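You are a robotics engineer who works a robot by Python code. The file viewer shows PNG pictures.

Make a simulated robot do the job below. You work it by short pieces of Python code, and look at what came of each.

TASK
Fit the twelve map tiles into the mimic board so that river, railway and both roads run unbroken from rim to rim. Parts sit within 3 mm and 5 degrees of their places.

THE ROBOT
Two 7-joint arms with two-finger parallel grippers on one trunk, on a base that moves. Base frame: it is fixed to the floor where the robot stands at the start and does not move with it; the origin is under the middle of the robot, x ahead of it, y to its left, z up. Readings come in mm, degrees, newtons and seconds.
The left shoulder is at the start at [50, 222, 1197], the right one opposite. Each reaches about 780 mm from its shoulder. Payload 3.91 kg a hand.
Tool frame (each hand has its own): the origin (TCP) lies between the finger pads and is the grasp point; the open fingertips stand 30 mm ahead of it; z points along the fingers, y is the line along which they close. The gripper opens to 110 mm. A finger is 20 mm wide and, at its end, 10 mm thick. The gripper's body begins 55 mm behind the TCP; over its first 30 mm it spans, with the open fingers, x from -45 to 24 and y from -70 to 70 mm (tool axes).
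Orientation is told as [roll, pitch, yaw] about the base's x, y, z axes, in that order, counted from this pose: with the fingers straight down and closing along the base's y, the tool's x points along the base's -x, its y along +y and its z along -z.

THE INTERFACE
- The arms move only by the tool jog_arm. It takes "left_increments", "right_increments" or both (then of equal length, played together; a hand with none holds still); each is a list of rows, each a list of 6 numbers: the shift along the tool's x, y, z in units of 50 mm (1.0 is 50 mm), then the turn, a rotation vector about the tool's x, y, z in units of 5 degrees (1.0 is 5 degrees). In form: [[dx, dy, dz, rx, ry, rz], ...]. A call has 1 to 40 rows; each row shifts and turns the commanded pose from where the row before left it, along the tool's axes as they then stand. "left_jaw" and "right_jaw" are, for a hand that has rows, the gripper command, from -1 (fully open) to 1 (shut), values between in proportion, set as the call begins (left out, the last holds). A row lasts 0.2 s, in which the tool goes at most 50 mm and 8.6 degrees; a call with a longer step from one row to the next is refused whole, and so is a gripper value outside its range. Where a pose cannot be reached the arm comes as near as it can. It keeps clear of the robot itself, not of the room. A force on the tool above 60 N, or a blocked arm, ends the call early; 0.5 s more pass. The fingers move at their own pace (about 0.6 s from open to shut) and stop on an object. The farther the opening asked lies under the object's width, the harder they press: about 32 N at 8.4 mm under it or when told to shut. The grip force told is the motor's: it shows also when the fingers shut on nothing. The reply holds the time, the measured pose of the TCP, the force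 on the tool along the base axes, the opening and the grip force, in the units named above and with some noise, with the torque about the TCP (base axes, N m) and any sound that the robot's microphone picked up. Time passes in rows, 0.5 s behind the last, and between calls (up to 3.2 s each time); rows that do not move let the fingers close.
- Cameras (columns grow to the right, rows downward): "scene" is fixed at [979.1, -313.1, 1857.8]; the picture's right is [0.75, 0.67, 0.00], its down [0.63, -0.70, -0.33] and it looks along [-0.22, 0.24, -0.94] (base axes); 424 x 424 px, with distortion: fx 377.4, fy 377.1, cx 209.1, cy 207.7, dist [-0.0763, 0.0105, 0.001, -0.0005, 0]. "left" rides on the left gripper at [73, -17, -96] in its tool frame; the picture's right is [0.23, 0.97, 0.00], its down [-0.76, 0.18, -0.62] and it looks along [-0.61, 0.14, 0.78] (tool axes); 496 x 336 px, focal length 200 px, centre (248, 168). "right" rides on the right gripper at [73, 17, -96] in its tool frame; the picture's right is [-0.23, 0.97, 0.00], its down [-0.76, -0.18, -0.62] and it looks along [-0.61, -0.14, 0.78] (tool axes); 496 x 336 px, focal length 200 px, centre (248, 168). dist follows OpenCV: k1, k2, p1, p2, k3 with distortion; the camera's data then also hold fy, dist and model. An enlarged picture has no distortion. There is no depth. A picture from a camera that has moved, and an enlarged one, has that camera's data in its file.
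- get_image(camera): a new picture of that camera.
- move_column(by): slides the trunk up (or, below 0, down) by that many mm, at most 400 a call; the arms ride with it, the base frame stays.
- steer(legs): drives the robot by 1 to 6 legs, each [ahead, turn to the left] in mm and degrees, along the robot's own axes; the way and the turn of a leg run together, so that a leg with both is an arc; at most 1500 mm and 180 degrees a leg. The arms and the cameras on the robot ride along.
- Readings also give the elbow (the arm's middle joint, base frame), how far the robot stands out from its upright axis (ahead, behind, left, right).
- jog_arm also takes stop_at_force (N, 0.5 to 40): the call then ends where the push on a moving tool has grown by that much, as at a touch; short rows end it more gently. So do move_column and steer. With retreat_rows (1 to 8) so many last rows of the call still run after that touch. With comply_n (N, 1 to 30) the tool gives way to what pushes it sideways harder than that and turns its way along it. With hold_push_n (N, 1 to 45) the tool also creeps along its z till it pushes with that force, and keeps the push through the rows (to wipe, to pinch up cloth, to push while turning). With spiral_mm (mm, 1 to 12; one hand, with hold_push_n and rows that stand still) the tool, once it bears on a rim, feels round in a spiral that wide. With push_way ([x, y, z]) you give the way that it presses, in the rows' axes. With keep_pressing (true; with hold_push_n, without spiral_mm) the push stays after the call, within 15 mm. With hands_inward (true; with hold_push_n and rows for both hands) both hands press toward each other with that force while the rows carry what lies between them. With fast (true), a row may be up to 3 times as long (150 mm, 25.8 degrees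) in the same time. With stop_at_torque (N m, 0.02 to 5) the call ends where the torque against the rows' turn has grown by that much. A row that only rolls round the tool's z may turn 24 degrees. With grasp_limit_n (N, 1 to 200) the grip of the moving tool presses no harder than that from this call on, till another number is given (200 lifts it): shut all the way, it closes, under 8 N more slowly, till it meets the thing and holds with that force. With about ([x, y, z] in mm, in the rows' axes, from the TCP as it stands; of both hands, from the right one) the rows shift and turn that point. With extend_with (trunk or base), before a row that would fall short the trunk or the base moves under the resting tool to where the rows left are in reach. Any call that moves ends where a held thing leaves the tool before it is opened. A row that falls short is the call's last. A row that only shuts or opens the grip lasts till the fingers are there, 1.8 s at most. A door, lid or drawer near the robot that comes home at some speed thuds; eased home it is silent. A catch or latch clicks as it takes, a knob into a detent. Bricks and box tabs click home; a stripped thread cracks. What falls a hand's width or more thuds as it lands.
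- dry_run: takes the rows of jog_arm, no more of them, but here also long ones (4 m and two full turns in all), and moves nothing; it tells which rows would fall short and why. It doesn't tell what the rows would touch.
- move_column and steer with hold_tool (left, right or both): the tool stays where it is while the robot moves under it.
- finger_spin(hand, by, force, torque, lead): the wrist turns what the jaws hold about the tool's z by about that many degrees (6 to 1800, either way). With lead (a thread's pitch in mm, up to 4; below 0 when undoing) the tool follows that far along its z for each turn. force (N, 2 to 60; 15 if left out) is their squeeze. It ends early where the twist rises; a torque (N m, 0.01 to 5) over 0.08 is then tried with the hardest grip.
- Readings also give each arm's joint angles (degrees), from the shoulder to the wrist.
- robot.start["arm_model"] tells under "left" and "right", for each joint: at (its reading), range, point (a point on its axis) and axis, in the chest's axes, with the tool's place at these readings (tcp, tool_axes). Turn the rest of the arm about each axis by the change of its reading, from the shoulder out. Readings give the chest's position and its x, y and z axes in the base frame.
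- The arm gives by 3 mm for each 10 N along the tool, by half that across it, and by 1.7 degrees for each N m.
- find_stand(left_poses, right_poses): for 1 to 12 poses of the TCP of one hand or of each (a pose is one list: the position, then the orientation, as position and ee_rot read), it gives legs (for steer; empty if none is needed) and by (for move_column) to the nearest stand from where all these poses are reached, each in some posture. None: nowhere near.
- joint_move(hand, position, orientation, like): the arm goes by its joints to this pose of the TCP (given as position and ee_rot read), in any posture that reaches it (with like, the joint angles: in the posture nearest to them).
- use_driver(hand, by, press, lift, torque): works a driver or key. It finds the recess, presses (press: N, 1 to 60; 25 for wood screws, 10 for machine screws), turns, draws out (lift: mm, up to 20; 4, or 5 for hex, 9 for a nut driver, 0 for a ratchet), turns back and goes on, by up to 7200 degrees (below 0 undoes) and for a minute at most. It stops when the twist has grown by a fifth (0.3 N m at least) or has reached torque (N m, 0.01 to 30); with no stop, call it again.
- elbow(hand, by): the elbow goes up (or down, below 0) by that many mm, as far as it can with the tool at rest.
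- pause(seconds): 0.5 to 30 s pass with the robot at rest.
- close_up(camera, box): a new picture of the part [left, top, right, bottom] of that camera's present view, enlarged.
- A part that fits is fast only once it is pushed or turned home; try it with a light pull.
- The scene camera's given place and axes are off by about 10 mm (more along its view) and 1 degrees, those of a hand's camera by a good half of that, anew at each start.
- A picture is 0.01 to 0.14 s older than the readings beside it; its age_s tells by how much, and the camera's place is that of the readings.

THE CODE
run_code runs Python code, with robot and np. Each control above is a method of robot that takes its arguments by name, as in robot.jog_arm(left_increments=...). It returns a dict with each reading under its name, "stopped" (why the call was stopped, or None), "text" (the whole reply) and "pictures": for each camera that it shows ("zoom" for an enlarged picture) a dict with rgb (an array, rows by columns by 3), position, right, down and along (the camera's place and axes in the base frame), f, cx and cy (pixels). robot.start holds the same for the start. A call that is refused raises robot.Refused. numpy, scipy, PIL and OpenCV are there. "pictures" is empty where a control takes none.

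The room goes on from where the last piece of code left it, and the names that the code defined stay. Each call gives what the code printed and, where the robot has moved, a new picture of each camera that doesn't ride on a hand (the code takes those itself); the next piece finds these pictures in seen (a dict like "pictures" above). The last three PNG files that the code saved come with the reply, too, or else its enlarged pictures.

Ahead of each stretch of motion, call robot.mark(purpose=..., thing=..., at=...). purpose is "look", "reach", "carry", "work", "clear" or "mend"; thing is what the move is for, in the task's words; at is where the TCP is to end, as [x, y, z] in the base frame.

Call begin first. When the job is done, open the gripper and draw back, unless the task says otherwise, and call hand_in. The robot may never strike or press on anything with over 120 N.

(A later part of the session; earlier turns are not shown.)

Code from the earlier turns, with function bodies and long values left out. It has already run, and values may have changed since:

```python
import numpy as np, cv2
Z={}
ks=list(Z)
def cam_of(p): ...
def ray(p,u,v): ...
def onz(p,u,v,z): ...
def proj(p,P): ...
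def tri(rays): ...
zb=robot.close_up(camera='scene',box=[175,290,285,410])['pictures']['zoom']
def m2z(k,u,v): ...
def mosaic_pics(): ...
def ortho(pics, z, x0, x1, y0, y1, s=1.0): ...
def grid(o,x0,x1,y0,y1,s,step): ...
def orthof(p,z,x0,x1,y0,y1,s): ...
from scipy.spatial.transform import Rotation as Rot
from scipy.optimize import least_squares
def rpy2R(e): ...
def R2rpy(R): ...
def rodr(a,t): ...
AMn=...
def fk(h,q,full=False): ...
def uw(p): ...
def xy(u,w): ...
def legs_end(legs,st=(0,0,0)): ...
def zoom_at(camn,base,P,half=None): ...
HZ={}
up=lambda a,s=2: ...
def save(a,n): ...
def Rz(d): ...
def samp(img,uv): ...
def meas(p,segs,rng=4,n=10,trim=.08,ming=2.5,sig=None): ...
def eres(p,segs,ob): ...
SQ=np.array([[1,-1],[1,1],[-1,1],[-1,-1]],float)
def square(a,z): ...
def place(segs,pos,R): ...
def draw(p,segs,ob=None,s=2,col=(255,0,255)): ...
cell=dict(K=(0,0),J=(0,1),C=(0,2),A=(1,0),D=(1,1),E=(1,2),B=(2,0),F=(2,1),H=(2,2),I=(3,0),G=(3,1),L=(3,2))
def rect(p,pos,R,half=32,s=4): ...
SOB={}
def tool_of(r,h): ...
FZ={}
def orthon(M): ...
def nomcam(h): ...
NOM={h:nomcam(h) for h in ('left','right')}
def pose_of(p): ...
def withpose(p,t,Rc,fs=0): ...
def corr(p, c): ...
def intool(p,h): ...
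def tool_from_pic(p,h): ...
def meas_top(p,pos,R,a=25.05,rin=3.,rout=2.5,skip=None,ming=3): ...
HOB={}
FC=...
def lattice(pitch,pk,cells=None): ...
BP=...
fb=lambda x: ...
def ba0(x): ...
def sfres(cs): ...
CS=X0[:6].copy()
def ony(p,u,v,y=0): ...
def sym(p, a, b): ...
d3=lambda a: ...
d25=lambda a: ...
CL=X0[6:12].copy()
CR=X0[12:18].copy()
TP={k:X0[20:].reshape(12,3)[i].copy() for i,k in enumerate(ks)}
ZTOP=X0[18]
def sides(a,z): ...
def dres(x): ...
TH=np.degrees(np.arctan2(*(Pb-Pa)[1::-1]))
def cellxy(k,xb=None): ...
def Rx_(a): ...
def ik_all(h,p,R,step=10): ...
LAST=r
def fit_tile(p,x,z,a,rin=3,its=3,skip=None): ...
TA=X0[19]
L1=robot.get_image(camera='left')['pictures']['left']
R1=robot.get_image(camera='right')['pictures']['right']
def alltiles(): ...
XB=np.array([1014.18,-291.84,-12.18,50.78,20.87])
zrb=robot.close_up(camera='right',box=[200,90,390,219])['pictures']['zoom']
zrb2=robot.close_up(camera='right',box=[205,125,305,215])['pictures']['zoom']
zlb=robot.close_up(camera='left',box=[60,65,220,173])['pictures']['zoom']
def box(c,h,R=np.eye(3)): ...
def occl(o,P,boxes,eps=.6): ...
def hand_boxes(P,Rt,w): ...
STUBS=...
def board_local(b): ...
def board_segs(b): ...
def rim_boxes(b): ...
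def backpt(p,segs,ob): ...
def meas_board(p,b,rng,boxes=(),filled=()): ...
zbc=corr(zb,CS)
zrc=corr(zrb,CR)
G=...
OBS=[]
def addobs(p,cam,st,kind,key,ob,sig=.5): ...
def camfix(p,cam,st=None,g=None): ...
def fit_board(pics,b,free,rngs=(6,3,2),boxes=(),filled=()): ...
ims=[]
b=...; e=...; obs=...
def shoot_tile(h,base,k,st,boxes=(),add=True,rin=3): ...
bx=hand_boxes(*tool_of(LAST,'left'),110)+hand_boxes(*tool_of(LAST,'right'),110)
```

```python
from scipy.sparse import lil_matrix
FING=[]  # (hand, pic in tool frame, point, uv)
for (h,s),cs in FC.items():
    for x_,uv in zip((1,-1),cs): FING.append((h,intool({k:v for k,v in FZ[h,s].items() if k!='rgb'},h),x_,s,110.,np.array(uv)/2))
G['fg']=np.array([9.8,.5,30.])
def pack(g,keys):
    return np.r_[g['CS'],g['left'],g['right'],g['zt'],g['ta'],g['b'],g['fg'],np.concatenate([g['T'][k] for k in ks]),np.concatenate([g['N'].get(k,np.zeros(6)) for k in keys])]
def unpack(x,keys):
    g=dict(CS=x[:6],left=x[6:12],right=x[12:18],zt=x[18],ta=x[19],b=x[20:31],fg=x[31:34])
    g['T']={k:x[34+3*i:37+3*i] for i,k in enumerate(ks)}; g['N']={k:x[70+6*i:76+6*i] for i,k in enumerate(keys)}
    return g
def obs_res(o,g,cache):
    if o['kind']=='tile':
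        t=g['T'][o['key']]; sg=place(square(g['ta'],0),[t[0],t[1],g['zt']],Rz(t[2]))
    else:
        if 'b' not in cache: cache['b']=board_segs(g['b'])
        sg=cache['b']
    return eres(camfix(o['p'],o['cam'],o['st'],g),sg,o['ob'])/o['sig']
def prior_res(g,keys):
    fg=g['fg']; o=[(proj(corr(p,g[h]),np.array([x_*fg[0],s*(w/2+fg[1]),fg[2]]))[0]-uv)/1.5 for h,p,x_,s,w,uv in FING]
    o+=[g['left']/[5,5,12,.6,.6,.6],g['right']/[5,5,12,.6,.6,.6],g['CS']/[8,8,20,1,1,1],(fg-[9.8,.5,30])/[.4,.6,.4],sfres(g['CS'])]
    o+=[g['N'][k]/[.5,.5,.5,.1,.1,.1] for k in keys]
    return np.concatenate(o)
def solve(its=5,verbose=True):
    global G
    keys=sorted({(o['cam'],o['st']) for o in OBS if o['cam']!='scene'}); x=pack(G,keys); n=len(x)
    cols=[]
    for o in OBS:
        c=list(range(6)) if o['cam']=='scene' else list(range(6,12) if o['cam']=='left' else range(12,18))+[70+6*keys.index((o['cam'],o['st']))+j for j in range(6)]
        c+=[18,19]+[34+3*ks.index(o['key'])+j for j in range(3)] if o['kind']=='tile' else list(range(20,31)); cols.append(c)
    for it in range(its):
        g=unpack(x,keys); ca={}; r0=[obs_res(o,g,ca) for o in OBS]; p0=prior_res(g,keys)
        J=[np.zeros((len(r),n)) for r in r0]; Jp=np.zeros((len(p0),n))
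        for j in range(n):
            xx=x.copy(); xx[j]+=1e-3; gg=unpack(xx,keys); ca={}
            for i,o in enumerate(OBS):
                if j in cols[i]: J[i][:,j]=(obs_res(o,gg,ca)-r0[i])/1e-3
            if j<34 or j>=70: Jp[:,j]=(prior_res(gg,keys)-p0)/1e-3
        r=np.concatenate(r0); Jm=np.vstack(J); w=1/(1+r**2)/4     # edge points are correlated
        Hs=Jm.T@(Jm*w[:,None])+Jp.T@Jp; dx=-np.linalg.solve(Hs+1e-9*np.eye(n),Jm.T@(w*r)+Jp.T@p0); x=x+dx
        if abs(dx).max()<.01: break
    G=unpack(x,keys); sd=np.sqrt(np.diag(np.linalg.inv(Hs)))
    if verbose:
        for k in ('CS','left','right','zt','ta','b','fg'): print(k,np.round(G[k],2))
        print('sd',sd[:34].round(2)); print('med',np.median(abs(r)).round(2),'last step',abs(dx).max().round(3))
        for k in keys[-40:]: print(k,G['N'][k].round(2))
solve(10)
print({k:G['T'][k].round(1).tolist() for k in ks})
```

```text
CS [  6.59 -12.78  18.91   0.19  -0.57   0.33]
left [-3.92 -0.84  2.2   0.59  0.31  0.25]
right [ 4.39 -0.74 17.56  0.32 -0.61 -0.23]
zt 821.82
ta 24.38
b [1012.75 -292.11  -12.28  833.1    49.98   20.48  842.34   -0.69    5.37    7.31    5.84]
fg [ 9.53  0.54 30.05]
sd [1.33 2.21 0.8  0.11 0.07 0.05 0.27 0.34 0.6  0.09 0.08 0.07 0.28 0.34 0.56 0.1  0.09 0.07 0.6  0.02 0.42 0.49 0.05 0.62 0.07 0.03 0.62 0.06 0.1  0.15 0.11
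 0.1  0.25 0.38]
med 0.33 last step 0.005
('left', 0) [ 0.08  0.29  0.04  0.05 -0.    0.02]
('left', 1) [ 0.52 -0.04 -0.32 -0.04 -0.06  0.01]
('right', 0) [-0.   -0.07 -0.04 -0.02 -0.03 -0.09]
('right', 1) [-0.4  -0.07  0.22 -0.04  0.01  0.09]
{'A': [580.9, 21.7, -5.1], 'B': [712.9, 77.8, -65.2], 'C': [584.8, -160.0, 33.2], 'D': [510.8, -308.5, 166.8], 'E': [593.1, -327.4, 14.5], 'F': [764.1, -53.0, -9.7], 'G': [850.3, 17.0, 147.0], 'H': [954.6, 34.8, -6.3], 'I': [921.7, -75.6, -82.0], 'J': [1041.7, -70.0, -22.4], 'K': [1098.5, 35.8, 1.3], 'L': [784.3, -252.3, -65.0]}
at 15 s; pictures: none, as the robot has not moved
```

```python
for o in OBS:
    if o['kind']=='board' and o['cam']=='scene':
        i=o['ob'][:,0]; o['ob']=o['ob'][(i<48)|(i>=62)]
G['b'][7]=.2
solve(6)
def cellpos(k,b=None):
    b=G['b'] if b is None else b
    r_,c_=cell[k]; return b[:2]+Rz(b[2])[:2,:2]@np.array([(r_-1.5)*b[4],(c_-1)*b[4]])
def turn_of(k): return (G['b'][2]-G['T'][k][2]+180)%360-180
def handR(yaw,tilt=0): return rpy2R([0,tilt,yaw])     # tilt<0: fingers point away from the camera side
def tcp_for(knob_xy,ztop,Rt,clear=2.2):
    """TCP so that the lowest fingertip corner is clear above the tile's top and the knob lies mid-pad"""
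    zax=Rt[:,2]; st=np.sqrt(max(0,1-zax[2]**2))
    tip=np.array([knob_xy[0],knob_xy[1],ztop+clear+10*st])
    if st>1e-3: tip[:2]+=zax[:2]/abs(zax[2])*3.
    return tip-30*zax
def chest_frame(st,z=1197): return np.array([st[0],st[1],z]),Rz(st[2])
def reach_report(h,st,P,Rt,z=1197):
    o,Rc=chest_frame(st,z); sol=[s for s in ik_all(h,Rc.T@(P-o),Rc.T@Rt) if s[1][5]>0 and s[2]>4]
    if not sol: return 'none'
    sws=sorted({s[0] for s in sol}); s=max(sol,key=lambda s:s[2]-abs(s[0]-100)*.05)
    return f'sw {sws[0]}..{sws[-1]} best {s[0]} q {s[1].round().astype(int).tolist()}'
st1=[*xy(395,-180),TH+90]
for k,yaw in (('E',0),('E',30),('D',-20),('D',10),('D',180),('C',0),('C',160),('F',0)):
    Rt=handR(st1[2]+yaw); t=turn_of(k)
    if k=='D': t=t+360 if yaw<90 else t
    print(k,yaw,round(t),'| pick',reach_report('left',st1,tcp_for(G['T'][k],G['zt'],Rt),Rt),'| lift',reach_report('left',st1,tcp_for(G['T'][k],G['zt']+50,Rt),Rt))
    Rt=Rz(t)@Rt; print('      place',reach_report('left',st1,tcp_for(cellpos(k),G['b'][6],Rt),Rt))
```

```text
CS [  7.31 -12.56  19.14   0.21  -0.6    0.29]
left [-4.   -0.88  2.25  0.57  0.34  0.23]
right [ 4.43 -1.05 17.51  0.19 -0.62 -0.24]
zt 821.97
ta 24.38
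b [1012.86 -291.61  -12.24  833.06   49.98   20.47  842.31   -0.14    5.35    7.31    5.84]
fg [ 9.53  0.54 30.06]
sd [1.34 2.24 0.81 0.11 0.07 0.05 0.27 0.34 0.6  0.09 0.08 0.07 0.28 0.34 0.56 0.1  0.09 0.07 0.6  0.02 0.42 0.5  0.05 0.61 0.07 0.03 0.61 0.1  0.09 0.14 0.11
 0.1  0.25 0.38]
med 0.33 last step 0.015
('left', 0) [ 0.05  0.28  0.06  0.04 -0.    0.02]
('left', 1) [ 0.7   0.19 -0.31 -0.03 -0.06  0.02]
('right', 0) [ 0.04 -0.01 -0.21 -0.02  0.03 -0.06]
('right', 1) [-0.54 -0.32  0.32  0.01 -0.01  0.07]
E 0 -27 | pick sw 50..110 best 100 q [70, 70, -107, 134, -121, 70, -110] | lift sw 60..140 best 100 q [86, 73, -113, 139, -112, 74, -110]
      place sw 40..120 best 90 q [77, -14, -100, 54, -97, 77, -137]
E 30 -27 | pick sw 50..110 best 100 q [70, 70, -107, 134, -121, 70, -80] | lift sw 60..140 best 100 q [86, 73, -113, 139, -112, 74, -80]
      place sw 40..120 best 90 q [77, -14, -100, 54, -97, 77, -107]
D -20 181 | pick sw 80..230 best 100 q [9, 83, -41, 129, -117, 70, -154] | lift sw 70..160 best 100 q [-29, 89, 4, 134, -108, 73, -154]
      place sw 30..120 best 80 q [72, -10, -94, 69, -107, 83, 61]
D 10 181 | pick sw 50..230 best 100 q [9, 83, -41, 129, -117, 70, -124] | lift sw 60..160 best 100 q [-29, 89, 4, 134, -108, 73, -124]
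      place sw 30..120 best 80 q [72, -10, -94, 69, -107, 83, 91]
D 180 -179 | pick sw 50..230 best 100 q [9, 83, -41, 129, -117, 70, 46] | lift sw 60..160 best 100 q [-29, 89, 4, 134, -108, 73, 46]
      place sw 30..120 best 80 q [72, -10, -94, 69, -107, 83, -99]
C 0 -46 | pick sw 40..120 best 100 q [76, 58, -101, 98, -101, 69, -137] | lift sw 50..140 best 100 q [86, 60, -104, 102, -96, 73, -137]
      place sw 40..140 best 100 q [83, -4, -107, 67, -90, 72, -153]
C 160 -46 | pick sw 40..120 best 100 q [76, 58, -101, 98, -101, 69, 23] | lift sw 50..140 best 100 q [86, 60, -104, 102, -96, 73, 23]
      place sw 20..140 best 90 q [77, -3, -99, 67, -99, 78, 7]
F 0 -3 | pick sw 30..140 best 100 q [79, 15, -103, 49, -88, 71, -145] | lift sw 20..140 best 100 q [84, 18, -102, 55, -86, 76, -143]
      place none
at 15 s; pictures: none, as the robot has not moved
```

```python
def ik_fast(h,W,zax):
    """wrist point W & tool z in chest frame -> swivel range (deg count) with joints 1-6 inside margins"""
    m=AMn[h]; sgn=1 if h=='left' else -1
    S=np.array([50,sgn*222.2,0]); d=np.linalg.norm(W-S); l1,l2=298.7,288.7
    if d>576 or d<235: return 0
    n=(W-S)/d; dn=np.array([0,0,-1.]); e0=dn-n*(dn@n); e0/=np.linalg.norm(e0); e1=np.cross(n,e0)*sgn
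    al=np.arccos((l1*l1+d*d-l2*l2)/(2*l1*d)); sw=np.radians(np.arange(20,150,10))
    e=np.outer(np.cos(sw),e0)+np.outer(np.sin(sw),e1); ua=n*np.cos(al)+e*np.sin(al); fa=(W-S-ua*l1)/l2
    ax=np.cross(ua,fa); ax/=np.linalg.norm(ax,axis=1,keepdims=True); a=-np.radians(3.84)
    u0=ua*np.cos(a)+np.cross(ax,ua)*np.sin(a)
    j2=np.degrees(np.arcsin(u0[:,1]*sgn)); j6=np.degrees(np.arccos(fa@zax))-4
    return int(((j2>-17)&(j6<107)&(ua[:,2]*l1>-200)).sum())
OUT=np.array([[40,60],[30,120],[10,170],[-110,170],[-145,110]]); OUT=np.r_[OUT,OUT*[1,-1]]
def wmin(hd,gap=42):
    return -7-gap-(OUT@Rz(90+hd)[:2,:2].T)[:,1].max()
def tile_ok(h,k,u,w,hd,tilt):
    st=[*xy(u,w),TH+90+hd]; o,Rc=chest_frame(st); S=o+Rc@np.array([50,222.2 if h=='left' else -222.2,0])
    p=G['T'][k][:2]; d=p-S[:2]; d/=np.linalg.norm(d); zax=np.r_[d*np.sin(np.radians(tilt)),-np.cos(np.radians(tilt))]
    v=[]
    for q,zs,za in ((p,(824,875),zax),(cellpos(k),(845,885),Rz(turn_of(k))@zax)):
        for z in zs: v.append(ik_fast(h,Rc.T@(np.r_[q,z]-za*220-o),Rc.T@za))
    return min(v)
def stand_table(u,w,hd):
    s=''
    for h in ('left','right'):
        s+=' '+h[0].upper()+':'
        for k in ks:
            for t in (0,10,-10,15,20):
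                if tile_ok(h,k,u,w,hd,t)>=3: s+=k+(f'({t})' if t else ''); break
    return s
for hd in (-25,-15,-8,0,8,15):
    for u in (395,440,480):
        w=wmin(hd); print(hd,u,round(w),stand_table(u,w,hd))
for hd in (-15,0):
    for w in (-200,-180,-150): print(hd,400,w,stand_table(400,w,hd))
```

```text
-25 395 -130  L:ABCD(-10)FGHIJL R:J(20)L(15)
-25 440 -130  L:ABCDFGHIJL(-10) R:
-25 480 -130  L:ABCDE(-10)FGHIJL(-10) R:
-15 395 -109  L:ABCFGH(10)IJL R:I(10)J(10)L
-15 440 -109  L:ABCD(-10)FGHIJL R:I(15)J(10)L(15)
-15 480 -109  L:ABCDFGHIJL(-10) R:J(10)
-8 395 -97  L:ABCFH(10)I(-10)J(10) R:IJL
-8 440 -97  L:ABCD(-10)FGH(10)IJL R:IJL
-8 480 -97  L:ABCDFGH(10)IJL R:I(10)JL(15)
0 395 -89  L:ACF(15)H(15)J(15) R:F(10)G(15)H(10)I(15)JK(10)L
0 440 -89  L:ABCD(-10)FH(15)I(-10)J(10) R:G(20)H(15)I(20)JK(15)L
0 480 -89  L:ABCDFGH(10)IJL R:H(20)IJK(15)L
8 395 -97  L:AC R:FG(10)H(10)JL
8 440 -97  L:ACDE(-10)F(10)J(20) R:G(15)H(10)JK(10)L
8 480 -97  L:ACDE(-10)FH(20)I(-10)J(10) R:G(20)H(15)JK(10)L
15 395 -109  L:C(10) R:C(15)E(10)FG(10)HJL
15 440 -109  L:A(10)CD R:FG(10)H(10)JK(10)L
15 480 -109  L:A(10)CDEF(10) R:G(15)H(10)JK(10)L
-15 400 -200  L:AB(15)CDE(-10)FG(10)IJ(20)L R:L(10)
-15 400 -180  L:AB(10)CDFG(10)IJ(15)L R:L(10)
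-15 400 -150  L:ABCD(-10)FGH(15)IJ(10)L R:I(15)J(15)L(10)
0 400 -200  L:A(10)CDEF(15) R:I(15)J(15)L
0 400 -180  L:A(10)CDEF(10) R:I(10)J(10)L
0 400 -150  L:ACDE(-10)F(10) R:F(20)IJL
at 15 s; pictures: none, as the robot has not moved
```

```python
def tile_best(h,k,u,w,hd,need=3):
    st=[*xy(u,w),TH+90+hd]; o,Rc=chest_frame(st); p=G['T'][k][:2]; cp=cellpos(k); Rk=Rz(turn_of(k))
    for tilt in (0,6,12,18):
        for az in (range(0,360,30) if tilt else [0]):
            zax=np.r_[Rz(az+TH)[:2,0]*np.sin(np.radians(tilt)),-np.cos(np.radians(tilt))]; ok=True
            for q,z,za in ((p,824,zax),(p,865,zax),(cp,845,Rk@zax),(cp,880,Rk@zax)):
                if ik_fast(h,Rc.T@(np.r_[q,z]-za*220-o),Rc.T@za)<need: ok=False;break
            if ok: return tilt,az
    return None
res=[]
for hd in (-10,-15,-20,-25,-30,-35,-40,-50):
    for u in (410,440,470,500,530):
        for dw in (0,20,40):
            w=wmin(hd)-dw; t={k:tile_best('left',k,u,w,hd) for k in ks}
            c=sum(100 if v is None else v[0] for v in t.values()); res.append((c,hd,u,round(w),{k:v for k,v in t.items() if v is None or v[0]}))
for r_ in sorted(res,key=lambda a:a[0])[:25]: print(r_)
```

```text
(100, -15, 530, -129, {'K': None})
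(100, -20, 530, -138, {'K': None})
(100, -25, 530, -150, {'K': None})
(100, -30, 500, -163, {'K': None})
(100, -30, 530, -163, {'K': None})
(100, -35, 470, -195, {'K': None})
(100, -35, 500, -175, {'K': None})
(100, -35, 530, -175, {'K': None})
(100, -40, 470, -186, {'K': None})
(100, -40, 500, -186, {'K': None})
(100, -50, 470, -206, {'K': None})
(106, -10, 530, -99, {'E': (6, 0), 'K': None})
(106, -15, 500, -129, {'E': (6, 0), 'K': None})
(106, -20, 500, -138, {'E': (6, 0), 'K': None})
(106, -20, 530, -118, {'K': None, 'L': (6, 210)})
(106, -25, 500, -150, {'E': (6, 0), 'K': None})
(106, -25, 530, -130, {'K': None, 'L': (6, 240)})
(106, -25, 530, -170, {'B': (6, 60), 'K': None})
(106, -30, 470, -163, {'E': (6, 330), 'K': None})
(106, -30, 500, -183, {'B': (6, 60), 'K': None})
(106, -30, 530, -143, {'K': None, 'L': (6, 240)})
(106, -30, 530, -183, {'B': (6, 60), 'K': None})
(106, -35, 470, -175, {'E': (6, 0), 'K': None})
(106, -35, 500, -155, {'K': None, 'L': (6, 240)})
(106, -35, 500, -195, {'B': (6, 60), 'K': None})
at 15 s; pictures: none, as the robot has not moved
```

```python
def tile_best2(h,k,u,w,hd,need=3,tilts=(0,5,10,15,18,21,24,27)):
    st=[*xy(u,w),TH+90+hd]; o,Rc=chest_frame(st); p=G['T'][k][:2]; cp=cellpos(k); Rk=Rz(turn_of(k))
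    for tilt in tilts:
        good=[]
        for az in (range(0,360,10) if tilt else [0]):
            zax=np.r_[Rz(az+TH)[:2,0]*np.sin(np.radians(tilt)),-np.cos(np.radians(tilt))]; ok=True
            for q,z,za in ((p,824,zax),(p,865,zax),(cp,845,Rk@zax),(cp,875,Rk@zax)):
                if ik_fast(h,Rc.T@(np.r_[q,z]-za*220-o),Rc.T@za)<need: ok=False;break
            if ok: good.append(az)
        if good: return (tilt,good) if tilt else 0
    return None
for s in [(400,-215,-12),(400,-225,-10),(398,-205,-8),(430,-132,-27),(425,-125,-22),(440,-140,-30),(420,-118,-20)]:
    print(s,round(wmin(s[2])),{k:tile_best2('left',k,*s) for k in ks})
st1=[*xy(400,-218),TH+90-10]
for k,yaw in (('E',0),('E',30),('D',0),('D',-20),('C',0),('C',160)):
    Rt=handR(st1[2]+yaw); t=turn_of(k)
    if k=='D': t=t+360 if yaw<90 else t
    print(k,yaw,round(t),'| pick',reach_report('left',st1,tcp_for(G['T'][k],G['zt'],Rt),Rt),'| lift',reach_report('left',st1,tcp_for(G['T'][k],G['zt']+50,Rt),Rt))
    Rt=Rz(t)@Rt; print('      place',reach_report('left',st1,tcp_for(cellpos(k),G['b'][6],Rt),Rt))
```

```text
(400, -215, -12) -103 {'A': (5, [40, 50, 60, 70, 80, 90, 100, 110, 120, 130, 140, 150, 160, 170]), 'B': (21, [90]), 'C': 0, 'D': 0, 'E': 0, 'F': 0, 'G': (18, [100]), 'H': None, 'I': (5, [20, 30, 40, 50]), 'J': (27, [60]), 'K': None, 'L': (10, [0, 10, 20, 290, 300, 310, 320, 330, 340, 350])}
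(400, -225, -10) -99 {'A': (10, [60, 70, 80, 90, 100, 110, 120, 130, 140, 150]), 'B': None, 'C': 0, 'D': 0, 'E': 0, 'F': 0, 'G': None, 'H': None, 'I': (15, [20]), 'J': None, 'K': None, 'L': (10, [330, 340])}
(398, -205, -8) -97 {'A': (5, [50, 60, 70, 80, 90, 100, 110, 120, 130, 140, 150, 160]), 'B': None, 'C': 0, 'D': 0, 'E': 0, 'F': 0, 'G': None, 'H': None, 'I': (15, [10]), 'J': None, 'K': None, 'L': (15, [0, 10, 300, 310, 320, 330, 340, 350])}
(430, -132, -27) -135 {'A': 0, 'B': 0, 'C': 0, 'D': 0, 'E': (18, [320, 330]), 'F': 0, 'G': 0, 'H': 0, 'I': 0, 'J': 0, 'K': (21, [90]), 'L': (5, [190, 200, 210, 220, 230, 240, 250, 260, 270, 280, 290, 300, 310])}
(425, -125, -22) -122 {'A': 0, 'B': 0, 'C': 0, 'D': (5, [0, 10, 20, 30, 280, 290, 300, 310, 320, 330, 340, 350]), 'E': (21, [290, 300, 310, 320, 330, 340]), 'F': 0, 'G': 0, 'H': 0, 'I': 0, 'J': 0, 'K': (24, [70]), 'L': 0}
(440, -140, -30) -143 {'A': 0, 'B': 0, 'C': 0, 'D': 0, 'E': (15, [310, 320, 330, 340, 350]), 'F': 0, 'G': 0, 'H': 0, 'I': 0, 'J': 0, 'K': (21, [100]), 'L': (5, [220, 230, 240, 250, 260, 270, 280, 290, 300])}
(420, -118, -20) -118 {'A': 0, 'B': 0, 'C': 0, 'D': (5, [310, 320, 330, 340, 350]), 'E': (24, [280, 290, 300, 310, 320, 330, 340, 350]), 'F': 0, 'G': 0, 'H': 0, 'I': 0, 'J': 0, 'K': (24, [60]), 'L': 0}
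E 0 -27 | pick sw 50..150 best 100 q [35, 82, -70, 133, -120, 70, -125] | lift sw 60..150 best 100 q [71, 87, -97, 138, -111, 74, -125]
      place sw 30..140 best 90 q [77, 0, -97, 59, -97, 77, -146]
E 30 -27 | pick sw 50..150 best 100 q [35, 82, -70, 133, -120, 70, -95] | lift sw 60..150 best 100 q [71, 87, -97, 138, -111, 74, -95]
      place sw 30..140 best 90 q [77, 0, -97, 59, -97, 77, -116]
D 0 181 | pick sw 60..240 best 90 q [-48, 69, 22, 127, -119, 78, -152] | lift sw 60..240 best 100 q [95, 103, -119, 132, -107, 73, -148]
      place sw 20..140 best 90 q [77, 3, -99, 73, -100, 78, 73]
D -20 181 | pick sw 50..240 best 140 q [-31, 113, -21, 127, -109, 36, -151] | lift sw 110..240 best 140 q [-15, 119, -31, 132, -98, 37, -159]
      place sw 20..140 best 90 q [77, 3, -99, 73, -100, 78, 53]
C 0 -46 | pick sw -40..240 best 110 q [88, 67, -117, 97, -95, 61, -149] | lift sw 50..240 best 100 q [83, 72, -101, 101, -96, 73, -150]
      place sw 70..130 best 100 q [83, 9, -106, 71, -91, 72, -162]
C 160 -46 | pick sw -40..240 best 100 q [69, 69, -93, 97, -101, 69, 10] | lift sw 50..240 best 100 q [83, 72, -101, 101, -96, 73, 10]
      place sw 20..140 best 90 q [77, 10, -97, 71, -99, 78, -3]
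at 15 s; pictures: none, as the robot has not moved
```

```python
st=LAST['robot x, y, heading']; legs=[[55,-6.5]]; e=legs_end(legs,st)
at=Rz(e[2])@np.array([338.7,47.4,1089.1])+[e[0],e[1],0]
robot.mark(purpose='reach',thing='map tiles and mimic board',at=[float(v) for v in at.round()])
r=robot.steer(legs=legs); LAST=r
print(r['text']); print(uw(r['robot x, y, heading']), r['robot x, y, heading'][2]-TH-90)
```

```text
time_s: 16.0
left_position: [850.1, -343.2, 1090.1]
left_ee_rot: [0.0, 0.0, 69.2]
left_ft_force: [0.4, 0.1, -0.7]
left_ft_torque: [0.0, 0.0, -0.02]
left_gripper_width: 110.1
left_grasp_force: 0.1
left_joint angles: [151.0, 6.1, -137.0, 115.5, -31.2, 50.4, -121.4]
left_elbow: [625.8, -395.4, 1450.0]
right_position: [1073.5, -403.5, 995.3]
right_ee_rot: [0.0, 0.0, 69.3]
right_ft_force: [-0.2, 0.2, -1.6]
right_ft_torque: [-0.04, -0.02, 0.04]
right_gripper_width: 109.9
right_grasp_force: 0.0
right_joint angles: [58.8, 46.9, -56.2, 123.4, -102.6, 109.3, -111.9]
right_elbow: [1261.5, -603.0, 1094.4]
trunk travel left (down, up): [-439.0, 43.0]
robot x, y, heading: [779.9, -673.7, 69.2]
stands out: [406.0, 293.0, 308.0, 498.0]
chest position: [775.6, -674.8, 1197.2]
chest axes: [[0.3532, 0.9355, -0.0005], [-0.9355, 0.3532, 0.0002], [0.0004, 0.0004, 1.0]]
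[ 400.12318188 -211.02114015] -8.474718468422111
at 16 s; pictures: scene
```

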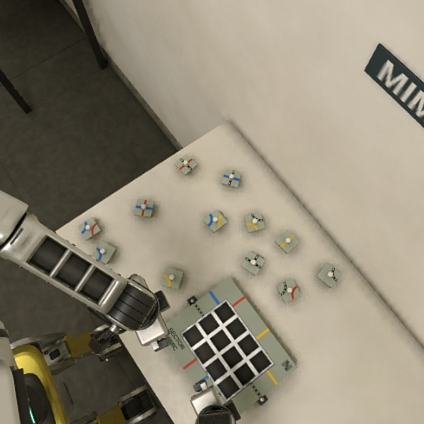

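```python
def allhand(r): return hand_boxes(*tool_of(r,'left'),r['left_gripper_width'])+hand_boxes(*tool_of(r,'right'),r['right_gripper_width'])
ST=2
L2=robot.get_image(camera='left')['pictures']['left']
for k in 'DELFCA':
    o=shoot_tile('left',L2,k,ST,allhand(LAST))
    if o: print(k,(o[0]-G['T'][k]).round(2),len(o[1]),round(o[2],2))
def path_poses(P0,R0,vias,P1,R1,rad=35,rot=(0.,1.),yaw=None,vmax=42,wmax=8.,minrows=0,ramp=2.):
    pts=[np.array(p,float) for p in [P0]+list(vias)+[P1]]; dense=[pts[0]]
    for i in range(1,len(pts)-1):
        a,b,c=pts[i-1:i+2]; la,lc=np.linalg.norm(a-b),np.linalg.norm(c-b)
        rr=rad[i-1] if isinstance(rad,(list,tuple)) else rad
        ra=min(rr,la*(.8 if i==1 else .5)); rc=min(rr*1.6,lc*(.8 if i==len(pts)-2 else .5))
        if i==len(pts)-2 and i>1: ra=min(rr*1.6,la*.5); rc=min(rr,lc*.8)
        A=b+(a-b)/la*ra; C=b+(c-b)/lc*rc
        for t in np.linspace(0,1,20): dense.append((1-t)**2*A+2*t*(1-t)*b+t*t*C)
    dense.append(pts[-1]); dense=np.array(dense)
    s=np.r_[0,np.cumsum(np.linalg.norm(np.diff(dense,axis=0),axis=1)+1e-9)]; tt=np.linspace(0,1,800)
    Pd=np.stack([np.interp(tt*s[-1],s,dense[:,j]) for j in range(3)],1)
    a0,a1=rot if rot[1]<=1 and rot[0]<1 and rot[1]>0 else (rot[0]/s[-1],1+rot[1]/s[-1])
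    f=np.clip((tt-a0)/(a1-a0),0,1); f=.6*f+.4*f*f*(3-2*f)
    D=R1@R0.T
    y=np.degrees(np.arctan2(D[1,0]-D[0,1],D[0,0]+D[1,1]))
    if yaw is not None: y+=360*round((yaw-y)/360)
    rv=Rot.from_matrix(R0.T@Rz(-y)@R1).as_rotvec(); ang=np.hypot(y,np.degrees(np.linalg.norm(rv)))
    dP=np.diff(Pd,axis=0); ds=np.linalg.norm(dP,axis=1); tn=dP/np.maximum(ds[:,None],1e-9)
    bend=np.r_[0,np.linalg.norm(np.diff(tn,axis=0),axis=1)]
    c=np.r_[0,np.cumsum(((ds/vmax)**3+(np.diff(f)*ang/wmax)**3)**(1/3)+.5*bend+1e-12)]
    N=max(int(np.ceil(c[-1]+ramp)),minrows,2)
    tq=np.linspace(0,N,N*50+1); rp=min(ramp,N/2); v=np.minimum(1,np.minimum(tq,N-tq)/rp); cum=np.r_[0,np.cumsum((v[1:]+v[:-1])/2)]; cum=cum/cum[-1]*c[-1]
    out=[]
    for q in cum[50::50]:
        t=np.interp(q,c,tt); ff=np.interp(t,tt,f)
        out.append((np.array([np.interp(t,tt,Pd[:,j]) for j in range(3)]),Rz(y*ff)@R0@Rot.from_rotvec(rv*ff).as_matrix()))
    return out
def rows_of(P0,R0,poses):
    rows=[]
    for P,R_ in poses:
        rows.append([float(v) for v in np.r_[R0.T@(P-P0)/50,np.degrees(Rot.from_matrix(R0.T@R_).as_rotvec())/5]]); P0,R0=P,R_
    return rows
def jaw(w): return float(1-2*w/110)
def yaw_of(R_): return float(np.degrees(np.arctan2(-R_[0,1],R_[1,1])))
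HD=LAST['robot x, y, heading'][2]
PL,RL=tool_of(LAST,'left'); PR,RR=tool_of(LAST,'right')
k='D'; Rt=handR(G['T'][k][2]-90+0); print('yaw rel',yaw_of(Rt)-HD)
Pg=tcp_for(G['T'][k],G['zt'],Rt); Ph=Pg+[0,0,30]
pl=path_poses(PL,RL,[Ph+[15,0,70]],Ph,Rt,rad=60)
pr=path_poses(PR,RR,[],PR+Rz(HD)@[-30,-175,25],RR,minrows=len(pl))
print(len(pl),len(pr),Pg)
rowsL,rowsR=rows_of(PL,RL,pl),rows_of(PR,RR,pr)
d=robot.dry_run(left_increments=rowsL+rows_of(Ph,Rt,[(Pg,Rt)]),right_increments=rowsR+[[0]*6]); print(d['text']); print(d.keys())
# whole cycle, coarse
R2=Rz(181)@Rt; Pp=tcp_for(cellpos(k),G['b'][6],R2)
cyc=[(pl[len(pl)//2]),(Ph,Rt),(Pg,Rt)]+path_poses(Pg,Rt,[Pg+[0,0,65],Pp+[0,0,50]],Pp+[0,0,28],R2,yaw=181,rot=(10,-10))+[(Pp,R2)]
print(len(cyc)); rw=rows_of(PL,RL,cyc)
print(robot.dry_run(left_increments=rw,right_increments=rows_of(PR,RR,[pr[-1]])+[[0]*6]*(len(rw)-1))['text'])
```

```text
D [0.8  0.33 0.27] 55 0.24
E [0.93 0.23 0.01] 56 0.29
L [ 1.07  0.24 -0.02] 56 0.24
F [ 0.99  0.58 -0.08] 56 0.23
C [0.73 0.45 0.08] 54 0.28
A [0. 0. 0.] 0 9
yaw rel 7.6090840081483435
13 13 [ 510.95222049 -308.33963059  854.16945383]
every row is in reach
dict_keys(['stopped', 'text', 'every row is in reach', 'pictures'])
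32
every row is in reach
at 16 s; pictures: scene, 157_zoom.png, 158_zoom.png, 159_zoom.png
```

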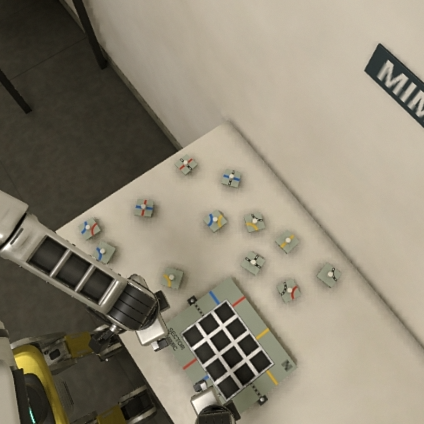

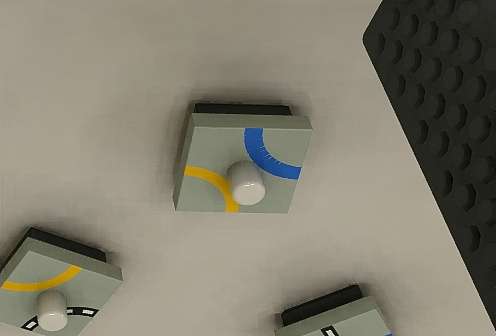

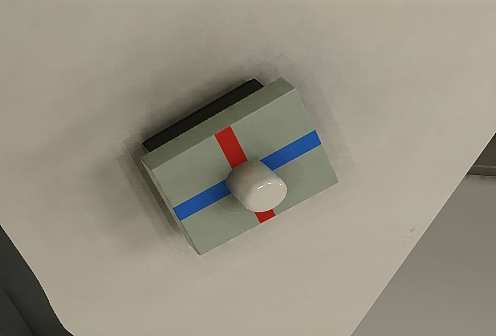

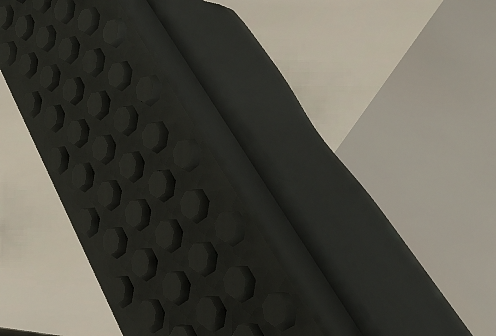

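```python
NAME=dict(A='railway / red road crossing',B='railway / river crossing',C='red road / river crossing',D='river and red road curves',E='river curve',F='river and yellow road curves',G='railway and yellow road curves',H='yellow road straight',I='railway junction',J='railway and red road curves',K='railway curve',L='yellow road curve')
def mark(purpose,k,P): robot.mark(purpose=purpose,thing=f'map tile ({NAME[k]})',at=[float(round(v,1)) for v in P])
LOG=[]
def brief(r,tag=''):
    P,R_=tool_of(r,'left'); e=P-CMD[0]; er=np.degrees(Rot.from_matrix(R_@CMD[1].T).as_rotvec())
    extra={k:v for k,v in r.items() if k not in robot.start and k!='pictures'}
    print(f"{tag} t={r['time_s']} pos={P} err={e.round(1)} rot={er.round(1)} F={r['left_ft_force']} M={r['left_ft_torque']} w={r['left_gripper_width']} g={r['left_grasp_force']} q={np.round(r['left_joint angles']).astype(int).tolist()} chest={r['chest position'][2]} stop={r['stopped']} {extra if extra else ''}")
mark('reach','D',Pg)
r=robot.jog_arm(left_increments=rowsL,right_increments=rowsR,left_jaw=jaw(34)); LAST=r; CMD=(Ph,Rt); ST+=1
brief(r); print(r['right_position'],r['right_elbow'],r['left_elbow'])
Lb=robot.get_image(camera='left')['pictures']['left']
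for k in 'DEC':
    o=shoot_tile('left',Lb,k,ST,allhand(LAST))
    if o: print(k,(o[0]-G['T'][k]).round(2),len(o[1]),round(o[2],2))
    if k=='D': zD=o
tsegs=lambda k,x=None: place(square(G['ta'],0),[*(G['T'][k] if x is None else x)[:2],G['zt']],Rz((G['T'][k] if x is None else x)[2]))
save(np.vstack([up(Lb['rgb']),draw(camfix(zD[3],'left'),tsegs('D',zD[0]),zD[1])]),'a.png')
```

```text
t=18.9 pos=[ 511.3 -310.2  884. ] err=[ 0.3 -1.9 -0.2] rot=[-0.1  0.1 -0.1] F=[0.2, 0.0, -0.4] M=[-0.01, 0.0, 0.0] w=34.5 g=0.0 q=[99, 99, -128, 131, -111, 69, -136] chest=1198.8 stop=None {"left joints allow a turn about the tool's z of": [30.0, -310.0], "right joints allow a turn about the tool's z of": [310.0, -30.0]}
[1226.2, -493.5, 1020.7] [1289.5, -775.2, 1187.6] [297.4, -469.6, 1181.9]
D [0.1  1.11 0.09] 35 0.23
E [-0.03  0.99 -0.05] 56 0.12
C [0. 0. 0.] 0 9
at 19 s; pictures: scene, a.png
```

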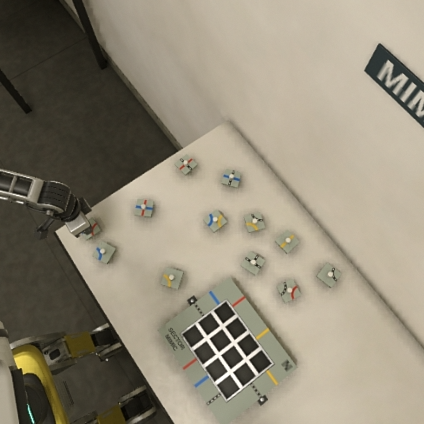

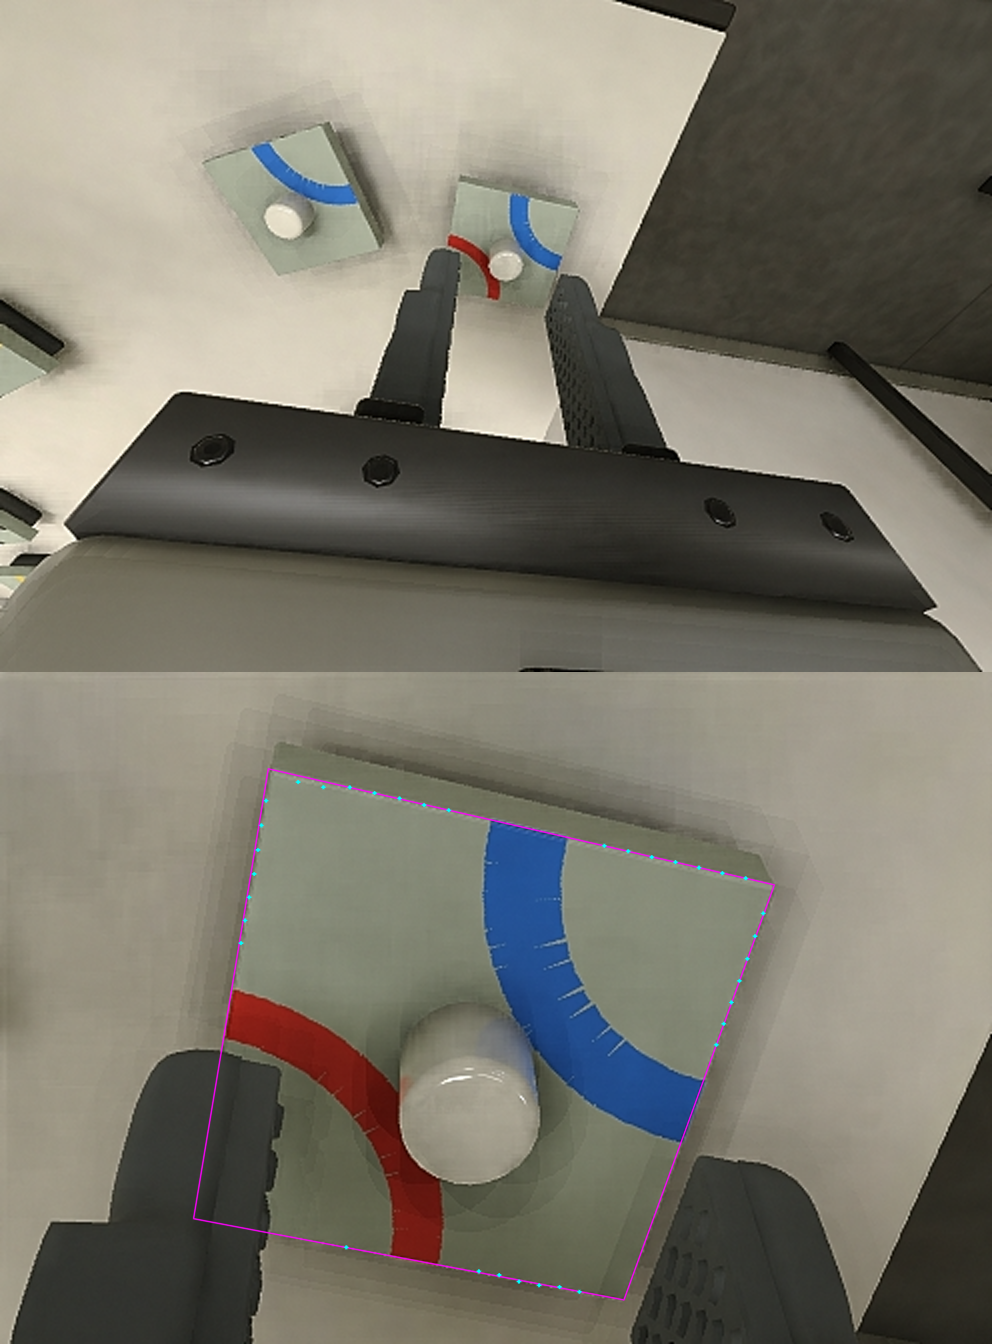

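```python
def cam_cmd(p,pose=None,h='left'):
    P,Rt=CMD if pose is None else pose
    return corr(withpose(p,P+Rt@NOM[h][0],Rt@NOM[h][1]),G[h])
def zoom_pts(P3,margin=6):
    base=dict(f=200.,cx=248.,cy=168.); uv=proj(cam_cmd(base),P3); lo,hi=uv.min(0)-margin,uv.max(0)+margin
    lo=np.clip(lo,0,[496,336]); hi=np.clip(hi,0,[496,336]); c=(lo+hi)/2
    hw=min(max(41.5,(hi-lo)[0]/2,(hi-lo)[1]/2*496/336),247.9); hh=hw*336/496; c=np.clip(c,[hw,hh],[496-hw,336-hh])
    return robot.close_up(camera='left',box=[float(c[0]-hw),float(c[1]-hh),float(c[0]+hw),float(c[1]+hh)])['pictures']['zoom']
def top_segs(a):
    S=[]
    for nx,ny in [(1,0),(0,1),(-1,0),(0,-1)]:
        n=np.array([nx,ny,0.]); t=np.array([-ny,nx,0.])
        S+=[[n*a-t*23,n*a-t*5.5],[n*a+t*5.5,n*a+t*23]]
    return np.array(S)
def unocc(p,sg,ob,boxes,m=1.2):
    if not len(ob): return ob
    P=backpt(p,sg,ob); bad=np.zeros(len(ob),bool)
    for dx,dy in ((m,m),(-m,m),(m,-m),(-m,-m)): bad|=occl(p['position'],P+[dx,dy,.1],boxes)
    return ob[~bad]
def finger_boxes(P,Rt,w):
    B=[]
    for s in (-1,1):
        B.append(box(P+Rt@[0,s*(w/2+4.5),0],[10.3,5.7,30.3],Rt)); B.append(box(P+Rt@[0,s*(w/2+7.5),-25],[10.5,8,35],Rt))
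    B.append(box(P+Rt@[-10,0,-95],[37,95,43],Rt))
    return B
def fit_tile4(p,x,boxes,zsig=1.5,rin=3,tiltfree=False):
    """x=(x,y,z,yaw[,rx,ry])"""
    x=np.r_[x[:4],0,0].astype(float); z0=x[2]; a=G['ta']
    RR_=lambda x: Rot.from_rotvec(np.radians([x[4],x[5],0])).as_matrix()@Rz(x[3])
    ts=3 if tiltfree else .02
    def fitit(x,loc,ob,fs):
        r=least_squares(lambda x: np.r_[eres(p,place(loc,x[:3],RR_(x)),ob),(x[2]-z0)/zsig*.4,x[4:]/ts*.4],x,loss='cauchy',f_scale=fs); return r.x,np.median(abs(r.fun[:-3]))
    for it in range(2):
        bx=list(boxes)+[box(x[:3]+[0,0,7.3],[7,7,7.3])]
        skip=lambda C: occl(p['position'],np.array([C+[dx,dy,.1] for dx,dy in ((1.5,1.5),(-1.5,1.5),(1.5,-1.5),(-1.5,-1.5))]),bx).any()
        ob=meas_top(p,x[:3],RR_(x),a,rin=rin if it==0 else 1.2,rout=rin if it==0 else 1.2,ming=3,skip=skip)
        if len(ob)<10: return x,ob,9,square(a,0)
        x,e=fitit(x,square(a,0),ob,1.)
    for it in range(2):
        sg=place(top_segs(a),x[:3],RR_(x)); ob=unocc(p,sg,meas(p,sg,3,n=8,trim=.06,ming=2.5,sig=5),bx)
        x,e=fitit(x,top_segs(a),ob,.5)
    return x,ob,e,place(top_segs(a),x[:3],RR_(x))
def see_tile(x0,w,rin=3,**kw):
    z=zoom_pts(place(square(G['ta']+3,0),x0[:3],Rz(x0[3]))[:,0]); p=cam_cmd(z)
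    x,ob,e,sg=fit_tile4(p,x0,finger_boxes(*CMD,w),rin=rin,**kw)
    return dict(x=x,ob=ob,e=e,sg=sg,p=p,z=z,n=len(ob))
def tile0(k): t=G['T'][k]; return np.array([t[0],t[1],G['zt'],t[2]])
k='D'; x0=tile0(k)+[0,2.5,0,0]
for i in range(3):
    s=see_tile(x0,34.5); print(s['x'].round(2),s['n'],round(s['e'],2))
sE=see_tile(tile0('E')+[0,2.5,0,0],34.5); print(sE['x'][:4]-tile0('E'),s['x'][:4]-tile0('D'))
save(draw(s['p'],s['sg'],s['ob']),'a.png')
```

```text
[ 510.15 -306.41  821.85  167.06    0.01   -0.  ] 43 0.32
[ 510.15 -306.4   821.84  167.06    0.01   -0.  ] 43 0.34
[ 510.15 -306.4   821.85  167.07    0.01   -0.  ] 43 0.34
[-0.46098022  2.3904521  -0.26081779  0.19491198] [-0.80638276  1.93583379 -0.12241927  0.26085199]
at 19 s; pictures: a.png
```

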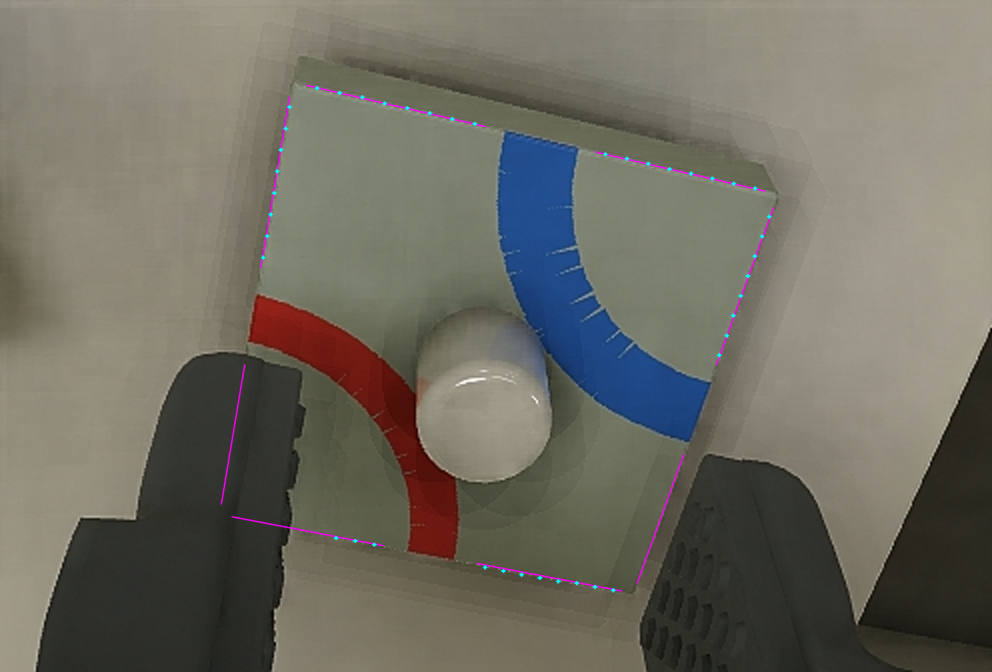

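```python
def go(poses,still=0,pre=0,tag='',**kw):
    global CMD,LAST,ST
    rows=[[0.]*6]*pre+rows_of(*CMD,poses)+[[0.]*6]*still
    r=robot.jog_arm(left_increments=rows,**kw); LAST=r; ST+=1
    if poses: CMD=poses[-1]
    brief(r,tag); return r
def brief(r,tag=''):
    P,R_=tool_of(r,'left'); e=P-CMD[0]; er=np.degrees(Rot.from_matrix(R_@CMD[1].T).as_rotvec())
    extra={k:v for k,v in r.items() if k not in robot.start and k!='pictures' and 'joints allow' not in k}
    print(f"{tag} t={r['time_s']} pos={P} err={e.round(1)} rot={er.round(1)} F={r['left_ft_force']} M={r['left_ft_torque']} w={r['left_gripper_width']} g={r['left_grasp_force']} q={np.round(r['left_joint angles']).astype(int).tolist()} chest={r['chest position'][2]} stop={r['stopped']} {extra if extra else ''}")
def line(P1,R1,fr):
    P0,R0=CMD; rv=Rot.from_matrix(R0.T@R1).as_rotvec(); out=[]
    for f in fr:
        g=min(1,f*1.8); out.append((np.r_[P0[:2]+(P1-P0)[:2]*g,P0[2]+(P1[2]-P0[2])*f],R0@Rot.from_rotvec(rv*g).as_matrix()))
    return out
xt=s['x']; Pg=tcp_for(xt,xt[2],CMD[1])
mark('reach','D',Pg)
r=go(line(Pg,CMD[1],[.3,.65,.9,1]),tag='down')
s1=see_tile(xt,34.5,rin=2); print(s1['x'].round(2),s1['n'],round(s1['e'],2),'tool',(CMD[1].T@(s1['x'][:3]-CMD[0])).round(2))
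if abs(CMD[1].T@(s1['x'][:3]-CMD[0])-[0,0,32.2]).max()<2:
    r=go([],still=1,left_jaw=1,grasp_limit_n=22,tag='grip')
    s2=see_tile(s1['x'],r['left_gripper_width'],rin=2); print(s2['x'].round(2),s2['n'],round(s2['e'],2),'tool',(CMD[1].T@(s2['x'][:3]-CMD[0])).round(2))
    save(np.vstack([draw(s1['p'],s1['sg'],s1['ob']),draw(s2['p'],s2['sg'],s2['ob'])]),'a.png')
```

```text
down t=20.0 pos=[ 511.4 -307.3  853.4] err=[ 1.3 -0.9 -0.6] rot=[-0.1  0.1 -0.1] F=[-0.5, -0.3, -0.2] M=[0.02, 0.02, -0.02] w=34.5 g=0.1 q=[96, 94, -132, 127, -114, 62, -134] chest=1198.8 stop=None 
[ 509.98 -307.64  821.74  167.15   -0.      0.  ] 38 0.14 tool [ 1.24 -0.12 32.31]
grip t=21.3 pos=[ 511.6 -308.3  853.8] err=[ 1.5 -1.9 -0.2] rot=[0.  0.1 0.2] F=[-0.1, 0.3, 0.3] M=[-0.03, 0.0, -0.01] w=12.5 g=17.9 q=[96, 94, -132, 127, -114, 62, -134] chest=1198.8 stop=None {'left_mean force': [-0.16, -0.01, 0.25], 'right_mean force': [-0.12, 0.12, -0.15]}
[ 510.01 -306.9   821.31  166.43   -0.     -0.  ] 41 0.35 tool [ 0.51  0.02 32.74]
at 21 s; pictures: scene, a.png
```

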